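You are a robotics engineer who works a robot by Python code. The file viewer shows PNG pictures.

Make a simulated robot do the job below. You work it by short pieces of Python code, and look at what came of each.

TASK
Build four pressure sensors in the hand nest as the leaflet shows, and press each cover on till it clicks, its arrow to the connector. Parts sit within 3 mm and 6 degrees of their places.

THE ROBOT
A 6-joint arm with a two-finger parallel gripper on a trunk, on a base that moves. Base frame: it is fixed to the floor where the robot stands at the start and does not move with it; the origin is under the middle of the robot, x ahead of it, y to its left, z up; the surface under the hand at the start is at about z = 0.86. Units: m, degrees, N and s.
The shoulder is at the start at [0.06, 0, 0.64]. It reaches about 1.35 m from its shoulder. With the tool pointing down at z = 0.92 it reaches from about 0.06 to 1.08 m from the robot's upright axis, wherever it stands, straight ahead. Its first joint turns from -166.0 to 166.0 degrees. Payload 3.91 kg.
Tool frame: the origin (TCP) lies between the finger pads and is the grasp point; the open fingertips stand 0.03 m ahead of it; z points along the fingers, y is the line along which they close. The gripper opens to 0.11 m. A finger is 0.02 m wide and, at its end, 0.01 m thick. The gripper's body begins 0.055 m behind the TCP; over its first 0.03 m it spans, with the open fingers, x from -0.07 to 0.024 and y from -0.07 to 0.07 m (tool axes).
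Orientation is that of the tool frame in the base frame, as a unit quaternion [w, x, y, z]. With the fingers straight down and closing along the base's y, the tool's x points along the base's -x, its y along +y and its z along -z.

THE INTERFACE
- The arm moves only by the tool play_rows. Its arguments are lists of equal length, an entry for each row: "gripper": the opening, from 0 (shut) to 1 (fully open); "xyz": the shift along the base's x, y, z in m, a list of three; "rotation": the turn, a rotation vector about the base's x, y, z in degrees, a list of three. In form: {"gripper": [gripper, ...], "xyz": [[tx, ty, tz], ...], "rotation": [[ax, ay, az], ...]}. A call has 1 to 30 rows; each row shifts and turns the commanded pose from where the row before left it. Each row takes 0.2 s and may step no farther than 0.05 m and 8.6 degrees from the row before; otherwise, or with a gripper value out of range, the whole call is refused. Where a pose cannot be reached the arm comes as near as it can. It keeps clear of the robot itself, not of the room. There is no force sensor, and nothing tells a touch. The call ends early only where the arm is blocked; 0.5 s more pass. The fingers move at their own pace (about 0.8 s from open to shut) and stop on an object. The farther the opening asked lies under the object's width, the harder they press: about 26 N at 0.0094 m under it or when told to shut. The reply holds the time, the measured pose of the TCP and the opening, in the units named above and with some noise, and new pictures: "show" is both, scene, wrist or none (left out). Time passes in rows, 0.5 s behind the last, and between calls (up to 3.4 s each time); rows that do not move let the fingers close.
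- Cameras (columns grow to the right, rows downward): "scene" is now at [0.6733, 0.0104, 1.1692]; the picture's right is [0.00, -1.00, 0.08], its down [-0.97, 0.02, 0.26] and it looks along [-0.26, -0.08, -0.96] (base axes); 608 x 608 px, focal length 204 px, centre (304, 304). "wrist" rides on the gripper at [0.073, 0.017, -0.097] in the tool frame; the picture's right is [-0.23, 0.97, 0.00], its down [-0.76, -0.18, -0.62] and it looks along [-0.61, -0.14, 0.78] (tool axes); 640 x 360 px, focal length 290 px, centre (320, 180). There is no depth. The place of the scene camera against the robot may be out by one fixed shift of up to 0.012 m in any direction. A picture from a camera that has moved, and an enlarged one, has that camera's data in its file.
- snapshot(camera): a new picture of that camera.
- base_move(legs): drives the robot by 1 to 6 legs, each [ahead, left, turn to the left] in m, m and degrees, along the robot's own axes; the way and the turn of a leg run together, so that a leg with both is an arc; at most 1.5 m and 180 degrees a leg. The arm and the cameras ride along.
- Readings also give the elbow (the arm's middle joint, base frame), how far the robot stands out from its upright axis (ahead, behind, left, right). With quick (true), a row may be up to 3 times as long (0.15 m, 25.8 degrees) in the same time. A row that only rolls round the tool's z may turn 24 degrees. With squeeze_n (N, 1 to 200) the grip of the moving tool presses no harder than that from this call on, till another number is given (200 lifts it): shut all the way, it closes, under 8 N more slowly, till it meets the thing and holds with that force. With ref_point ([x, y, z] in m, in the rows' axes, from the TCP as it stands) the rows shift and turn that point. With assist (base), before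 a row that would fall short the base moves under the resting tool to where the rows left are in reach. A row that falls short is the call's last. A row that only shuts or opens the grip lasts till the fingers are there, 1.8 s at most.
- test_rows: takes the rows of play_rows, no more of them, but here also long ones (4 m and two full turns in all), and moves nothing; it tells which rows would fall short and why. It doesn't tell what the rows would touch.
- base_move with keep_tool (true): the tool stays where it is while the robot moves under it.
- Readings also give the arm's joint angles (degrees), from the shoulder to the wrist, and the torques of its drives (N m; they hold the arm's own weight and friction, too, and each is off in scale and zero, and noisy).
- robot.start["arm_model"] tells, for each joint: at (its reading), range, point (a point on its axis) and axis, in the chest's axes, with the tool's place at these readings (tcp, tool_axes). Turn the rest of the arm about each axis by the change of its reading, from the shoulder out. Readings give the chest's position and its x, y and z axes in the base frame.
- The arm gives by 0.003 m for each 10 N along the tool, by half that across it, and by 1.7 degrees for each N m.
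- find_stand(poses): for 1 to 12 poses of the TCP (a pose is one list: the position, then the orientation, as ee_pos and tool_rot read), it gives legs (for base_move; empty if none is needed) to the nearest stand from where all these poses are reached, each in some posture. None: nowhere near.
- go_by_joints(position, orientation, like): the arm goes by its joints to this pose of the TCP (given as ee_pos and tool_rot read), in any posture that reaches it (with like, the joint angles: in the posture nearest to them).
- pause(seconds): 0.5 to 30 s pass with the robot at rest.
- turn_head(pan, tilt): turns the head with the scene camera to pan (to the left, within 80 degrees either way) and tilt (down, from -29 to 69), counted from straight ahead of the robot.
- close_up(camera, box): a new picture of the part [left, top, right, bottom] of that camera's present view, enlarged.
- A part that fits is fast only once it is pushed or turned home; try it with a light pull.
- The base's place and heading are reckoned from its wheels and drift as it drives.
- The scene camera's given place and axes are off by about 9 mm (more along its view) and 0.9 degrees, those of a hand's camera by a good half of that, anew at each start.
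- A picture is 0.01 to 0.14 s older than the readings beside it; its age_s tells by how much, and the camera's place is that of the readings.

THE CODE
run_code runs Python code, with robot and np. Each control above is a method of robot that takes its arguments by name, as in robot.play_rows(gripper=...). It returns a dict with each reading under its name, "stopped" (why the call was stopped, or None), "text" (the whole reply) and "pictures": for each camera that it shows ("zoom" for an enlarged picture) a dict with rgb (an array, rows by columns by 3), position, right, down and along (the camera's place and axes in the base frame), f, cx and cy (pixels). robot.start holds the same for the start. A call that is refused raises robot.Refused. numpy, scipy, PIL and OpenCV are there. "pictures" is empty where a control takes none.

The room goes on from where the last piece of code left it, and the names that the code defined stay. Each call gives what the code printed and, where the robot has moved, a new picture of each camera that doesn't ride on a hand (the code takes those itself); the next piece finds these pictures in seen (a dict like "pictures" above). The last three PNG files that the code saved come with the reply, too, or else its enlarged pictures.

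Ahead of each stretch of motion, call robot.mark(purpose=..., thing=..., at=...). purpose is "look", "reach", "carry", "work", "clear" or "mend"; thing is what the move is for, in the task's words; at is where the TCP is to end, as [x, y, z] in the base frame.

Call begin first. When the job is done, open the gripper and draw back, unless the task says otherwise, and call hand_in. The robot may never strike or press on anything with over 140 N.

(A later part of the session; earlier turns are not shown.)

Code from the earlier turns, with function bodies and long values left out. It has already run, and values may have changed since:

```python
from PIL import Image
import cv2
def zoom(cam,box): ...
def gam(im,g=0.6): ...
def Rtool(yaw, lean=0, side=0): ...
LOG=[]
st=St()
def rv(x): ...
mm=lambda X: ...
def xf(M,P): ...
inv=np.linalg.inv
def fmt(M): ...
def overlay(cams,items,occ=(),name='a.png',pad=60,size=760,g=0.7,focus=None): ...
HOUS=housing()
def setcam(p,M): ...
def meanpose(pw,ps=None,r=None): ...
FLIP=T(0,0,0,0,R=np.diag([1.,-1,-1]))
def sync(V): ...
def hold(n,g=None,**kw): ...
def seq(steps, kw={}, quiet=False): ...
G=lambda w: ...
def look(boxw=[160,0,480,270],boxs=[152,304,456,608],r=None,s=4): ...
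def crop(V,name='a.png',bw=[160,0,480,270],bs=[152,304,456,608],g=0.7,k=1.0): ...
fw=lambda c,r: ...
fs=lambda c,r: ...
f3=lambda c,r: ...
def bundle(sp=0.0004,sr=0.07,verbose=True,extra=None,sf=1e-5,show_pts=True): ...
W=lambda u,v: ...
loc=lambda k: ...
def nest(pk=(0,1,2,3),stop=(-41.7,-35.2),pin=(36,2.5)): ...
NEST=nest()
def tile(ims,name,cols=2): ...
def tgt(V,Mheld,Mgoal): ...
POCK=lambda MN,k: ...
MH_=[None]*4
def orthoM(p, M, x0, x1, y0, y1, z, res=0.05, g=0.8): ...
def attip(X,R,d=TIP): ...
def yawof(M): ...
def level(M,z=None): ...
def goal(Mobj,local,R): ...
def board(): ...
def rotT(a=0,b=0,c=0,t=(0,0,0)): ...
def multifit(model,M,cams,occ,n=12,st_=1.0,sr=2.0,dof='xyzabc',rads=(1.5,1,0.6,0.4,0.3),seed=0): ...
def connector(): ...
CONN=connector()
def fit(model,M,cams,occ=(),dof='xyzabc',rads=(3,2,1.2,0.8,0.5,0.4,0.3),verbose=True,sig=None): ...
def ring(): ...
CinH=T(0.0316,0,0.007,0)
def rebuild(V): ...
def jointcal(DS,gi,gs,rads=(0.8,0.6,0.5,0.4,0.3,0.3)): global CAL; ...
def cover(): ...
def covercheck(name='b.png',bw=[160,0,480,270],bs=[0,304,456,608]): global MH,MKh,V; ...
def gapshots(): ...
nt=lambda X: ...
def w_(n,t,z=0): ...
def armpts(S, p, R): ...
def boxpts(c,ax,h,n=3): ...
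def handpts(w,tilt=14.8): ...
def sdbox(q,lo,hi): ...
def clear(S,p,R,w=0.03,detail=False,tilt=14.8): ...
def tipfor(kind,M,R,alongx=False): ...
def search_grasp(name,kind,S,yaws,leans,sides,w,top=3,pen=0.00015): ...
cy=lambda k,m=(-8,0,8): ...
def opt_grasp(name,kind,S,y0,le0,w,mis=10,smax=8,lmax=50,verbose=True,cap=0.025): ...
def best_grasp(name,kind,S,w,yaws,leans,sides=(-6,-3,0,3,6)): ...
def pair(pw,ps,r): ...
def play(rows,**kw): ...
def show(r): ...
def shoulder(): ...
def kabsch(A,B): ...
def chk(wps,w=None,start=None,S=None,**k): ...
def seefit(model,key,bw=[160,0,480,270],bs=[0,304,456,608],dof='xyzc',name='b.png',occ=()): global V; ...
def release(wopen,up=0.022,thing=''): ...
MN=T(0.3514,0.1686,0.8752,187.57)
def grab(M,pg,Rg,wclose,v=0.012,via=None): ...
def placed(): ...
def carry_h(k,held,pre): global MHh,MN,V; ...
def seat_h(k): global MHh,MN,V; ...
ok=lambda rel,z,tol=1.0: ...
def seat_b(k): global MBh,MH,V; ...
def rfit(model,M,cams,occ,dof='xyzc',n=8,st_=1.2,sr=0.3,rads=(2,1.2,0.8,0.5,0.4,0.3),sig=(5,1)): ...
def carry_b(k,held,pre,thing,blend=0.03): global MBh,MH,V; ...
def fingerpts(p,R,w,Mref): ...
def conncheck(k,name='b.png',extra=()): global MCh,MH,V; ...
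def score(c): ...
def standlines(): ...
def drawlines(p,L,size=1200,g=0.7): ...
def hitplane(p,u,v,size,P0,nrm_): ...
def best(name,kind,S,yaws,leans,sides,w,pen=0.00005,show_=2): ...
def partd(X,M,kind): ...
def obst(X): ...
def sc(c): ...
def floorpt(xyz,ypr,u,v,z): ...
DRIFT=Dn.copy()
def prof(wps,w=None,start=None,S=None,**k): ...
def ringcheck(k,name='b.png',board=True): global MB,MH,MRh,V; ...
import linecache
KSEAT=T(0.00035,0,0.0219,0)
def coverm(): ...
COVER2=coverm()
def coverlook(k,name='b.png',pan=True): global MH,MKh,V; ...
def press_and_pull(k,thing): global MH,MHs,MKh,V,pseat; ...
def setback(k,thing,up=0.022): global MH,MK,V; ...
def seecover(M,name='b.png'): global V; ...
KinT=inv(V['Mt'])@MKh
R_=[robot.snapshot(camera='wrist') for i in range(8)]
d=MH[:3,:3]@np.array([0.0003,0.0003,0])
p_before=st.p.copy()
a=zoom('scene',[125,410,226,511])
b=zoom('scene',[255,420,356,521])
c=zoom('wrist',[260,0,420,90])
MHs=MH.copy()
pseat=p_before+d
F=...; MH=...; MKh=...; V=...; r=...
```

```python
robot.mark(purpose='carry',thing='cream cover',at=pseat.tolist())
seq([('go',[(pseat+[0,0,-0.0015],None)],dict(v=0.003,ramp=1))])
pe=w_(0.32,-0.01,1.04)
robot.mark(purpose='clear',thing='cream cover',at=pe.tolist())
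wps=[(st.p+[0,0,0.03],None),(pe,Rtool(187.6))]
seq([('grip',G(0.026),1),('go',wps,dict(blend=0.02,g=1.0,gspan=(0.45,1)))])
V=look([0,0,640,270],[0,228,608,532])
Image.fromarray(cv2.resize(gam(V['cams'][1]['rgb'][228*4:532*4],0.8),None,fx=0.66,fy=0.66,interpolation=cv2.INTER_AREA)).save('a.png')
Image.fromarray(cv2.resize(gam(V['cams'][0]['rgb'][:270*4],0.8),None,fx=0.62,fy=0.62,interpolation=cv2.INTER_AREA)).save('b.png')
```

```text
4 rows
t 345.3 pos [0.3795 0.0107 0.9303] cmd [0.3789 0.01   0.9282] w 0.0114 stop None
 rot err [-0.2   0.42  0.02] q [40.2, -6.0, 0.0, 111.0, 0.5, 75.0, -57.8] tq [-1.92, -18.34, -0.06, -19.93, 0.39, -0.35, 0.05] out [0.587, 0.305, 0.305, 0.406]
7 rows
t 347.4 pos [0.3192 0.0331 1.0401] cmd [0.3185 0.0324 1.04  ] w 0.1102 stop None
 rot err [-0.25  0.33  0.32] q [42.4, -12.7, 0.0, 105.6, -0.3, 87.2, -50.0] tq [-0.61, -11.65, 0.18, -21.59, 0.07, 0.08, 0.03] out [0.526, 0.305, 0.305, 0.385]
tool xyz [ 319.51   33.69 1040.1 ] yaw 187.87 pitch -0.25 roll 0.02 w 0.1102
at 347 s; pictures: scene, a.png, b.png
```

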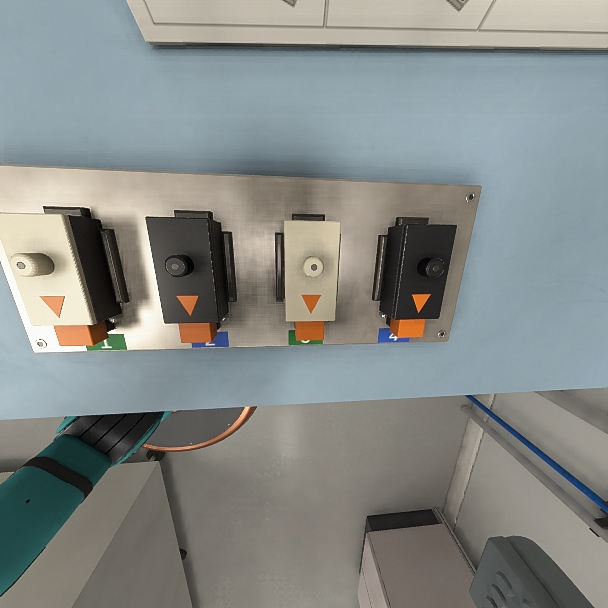

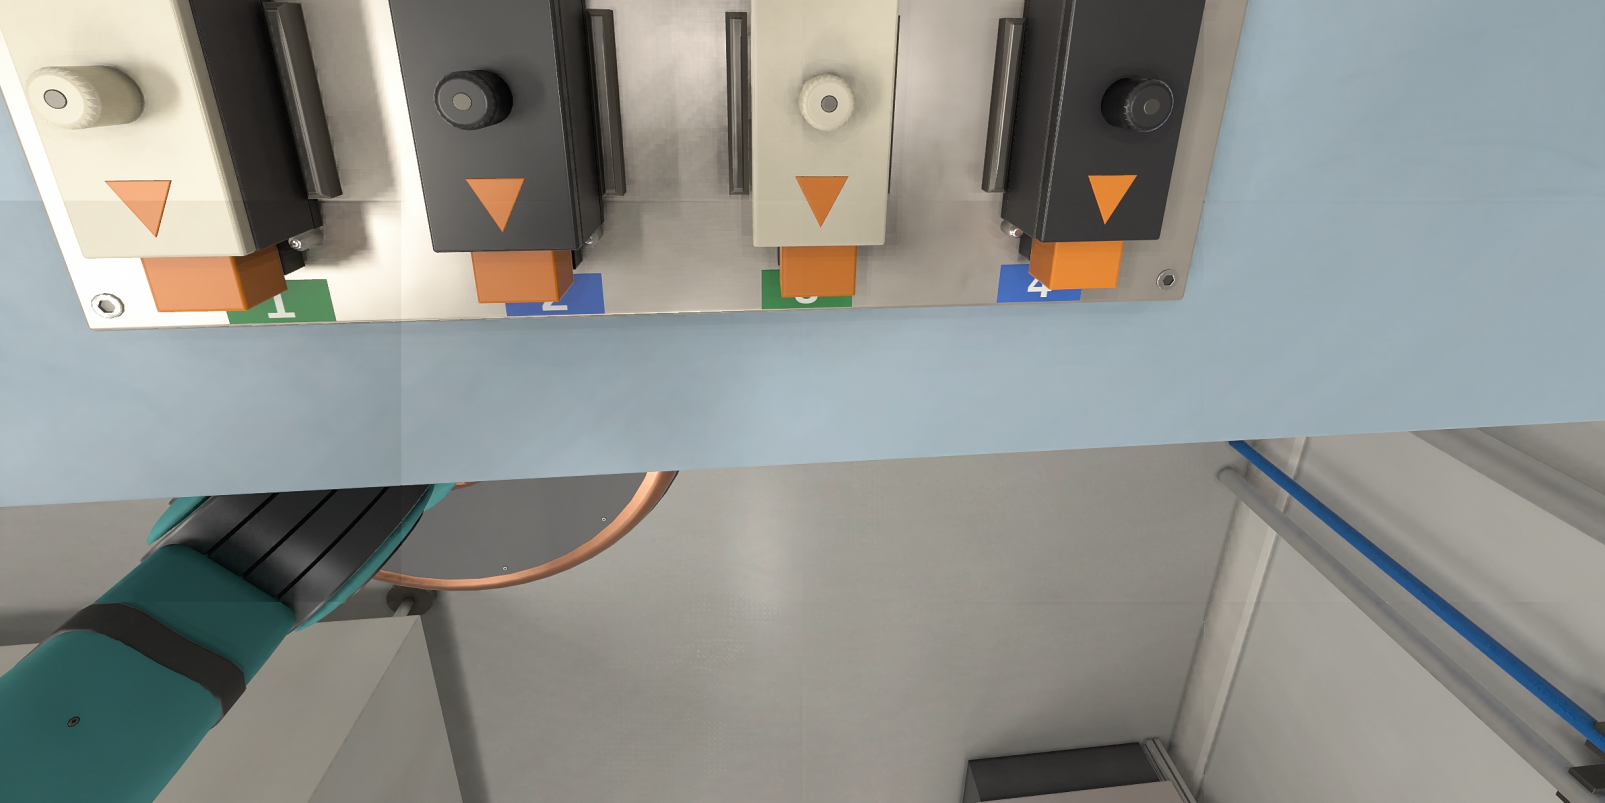

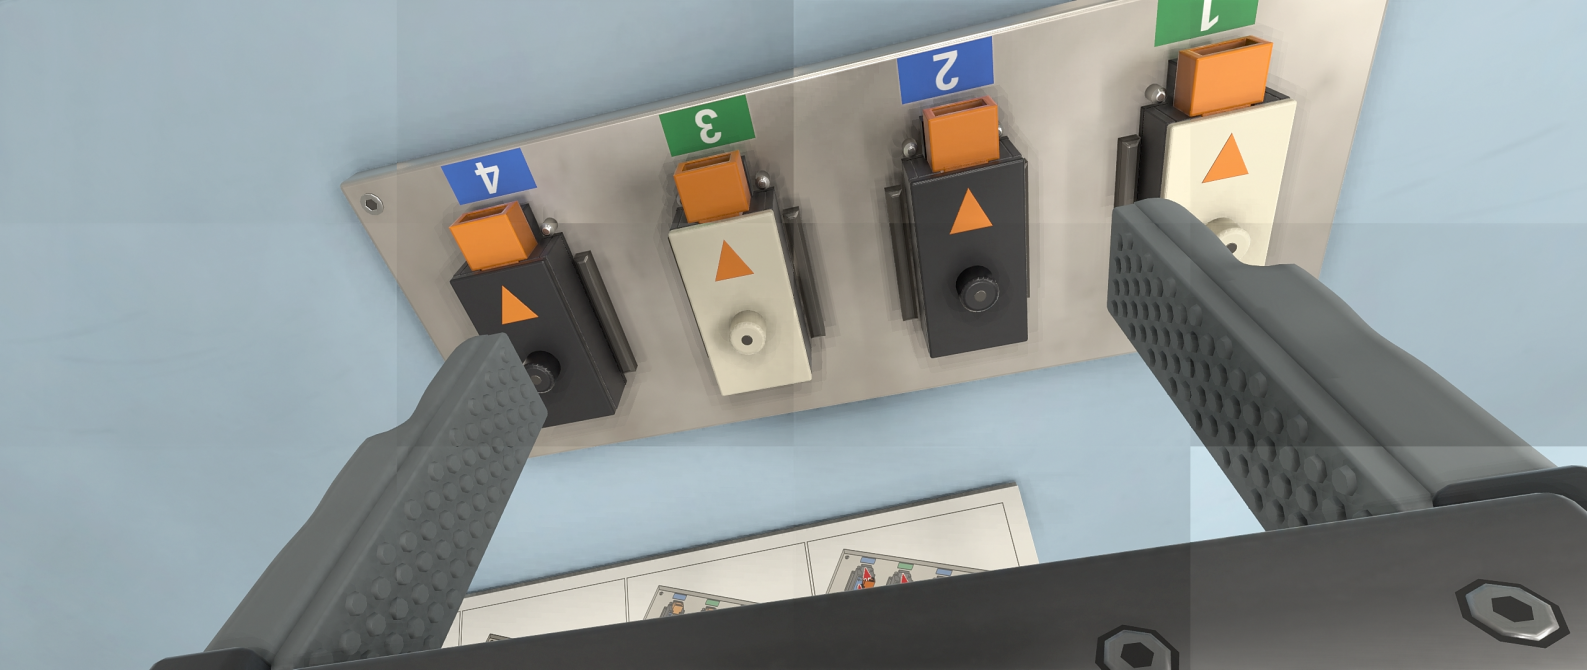

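```python
V=look([0,0,640,270],[0,152,532,380])
DS_=[(V,[[COVER2,MH_[k]@KSEAT] for k in range(4)])]
for o in DS_[0][1]: o[1]=fit(COVER2,o[1],V['cams'],[V['hand']],dof='xyzc',sig=(3,1),rads=(3,2,1.2,0.8,0.5),verbose=False)
jointcal(DS_,[9,10],[0.002,0.003],rads=(1.0,0.8,0.6,0.5,0.4))
KS=[o[1] for o in DS_[0][1]]
MNf=fit(NEST,MN,V['cams'],[V['hand']]+[(COVER2,K) for K in KS]+[(HOUS,K@inv(KSEAT)) for K in KS],rads=(3,2,1.2,0.8,0.5),dof='xyzc')
items=[]
for k,K in enumerate(KS):
    Hh=K@inv(KSEAT); C=fit(CONN,Hh@CinH,V['cams'],[V['hand'],(COVER2,K),(HOUS,Hh)],sig=(1,1),rads=(1,0.6,0.4),verbose=False)
    print(k+1,'housing in pocket',fmt(inv(POCK(MNf,k))@Hh),'| conn',fmt(inv(Hh)@C)); items+=[(COVER2,K),(CONN,C)]
overlay(V['cams'],items+[(NEST,MNf)],[V['hand']],name='a.png',pad=20,size=820)
```

```text
tool xyz [ 319.51   33.69 1040.1 ] yaw 187.87 pitch -0.25 roll 0.02 w 0.1102
1.0 0.628 [-5.24 -1.61]
0.8 0.635 [-5.4  -1.65]
0.6 0.649 [-5.06 -1.66]
0.5 0.659 [-4.7  -1.65]
0.4 0.688 [-3.97 -1.61]
   xyz [352.28 168.25 898.54] yaw 187.74 pitch -0.21 roll 0.49
   xyz [362.91  89.53 898.67] yaw 187.68 pitch -0.09 roll 0.77
   xyz [373.56   9.6  898.94] yaw 187.57 pitch 0.20 roll 0.13
   xyz [383.93 -69.3  898.97] yaw 188.32 pitch 0.19 roll -1.01
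fit xyz [351.69 168.41 875.46] yaw 187.65 pitch 0.00 roll 0.00 n [313, 241] of 637 inl 479 rms 0.08
1 housing in pocket xyz [0.01 0.42 1.18] yaw 0.09 pitch -0.21 roll 0.49 | conn xyz [31.73  0.39  6.63] yaw 359.42 pitch 0.62 roll 1.13
2 housing in pocket xyz [-0.08 -0.04  1.31] yaw 0.03 pitch -0.09 roll 0.77 | conn xyz [31.73 -0.69  6.51] yaw 359.63 pitch 0.25 roll -0.29
3 housing in pocket xyz [-0.12  0.35  1.57] yaw 359.93 pitch 0.20 roll 0.13 | conn xyz [32.27  0.5   6.7 ] yaw 0.15 pitch 0.09 roll 0.02
4 housing in pocket xyz [ 0.12 -0.51  1.61] yaw 0.67 pitch 0.19 roll -1.01 | conn xyz [31.75 -0.18  6.71] yaw 0.17 pitch -0.12 roll 0.70
at 347 s; pictures: a.png
```

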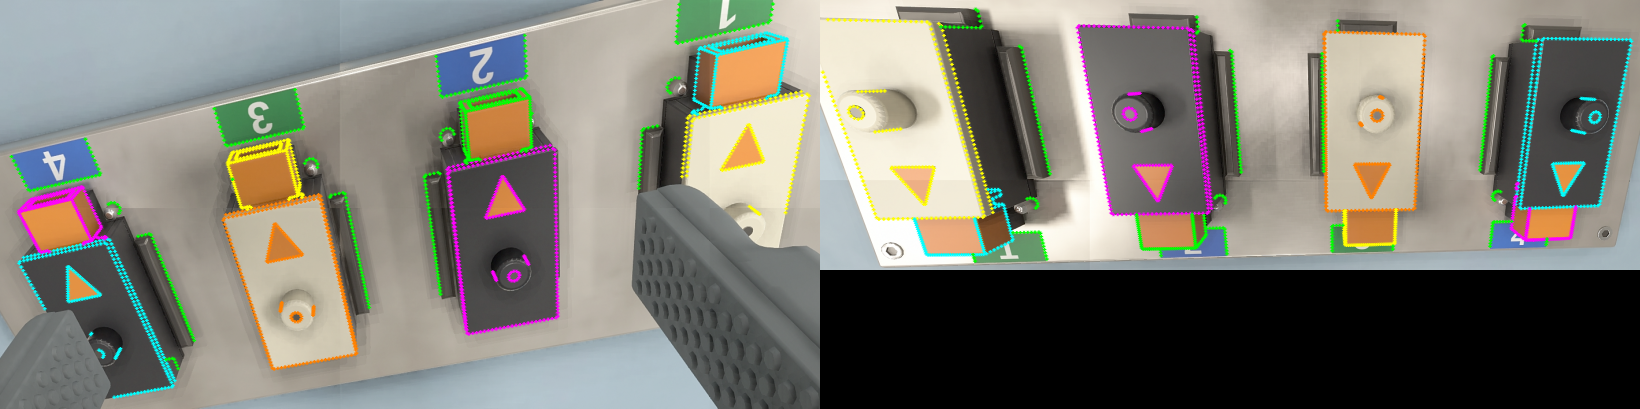

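Request:
hand_in()

```text
Handed in.
```

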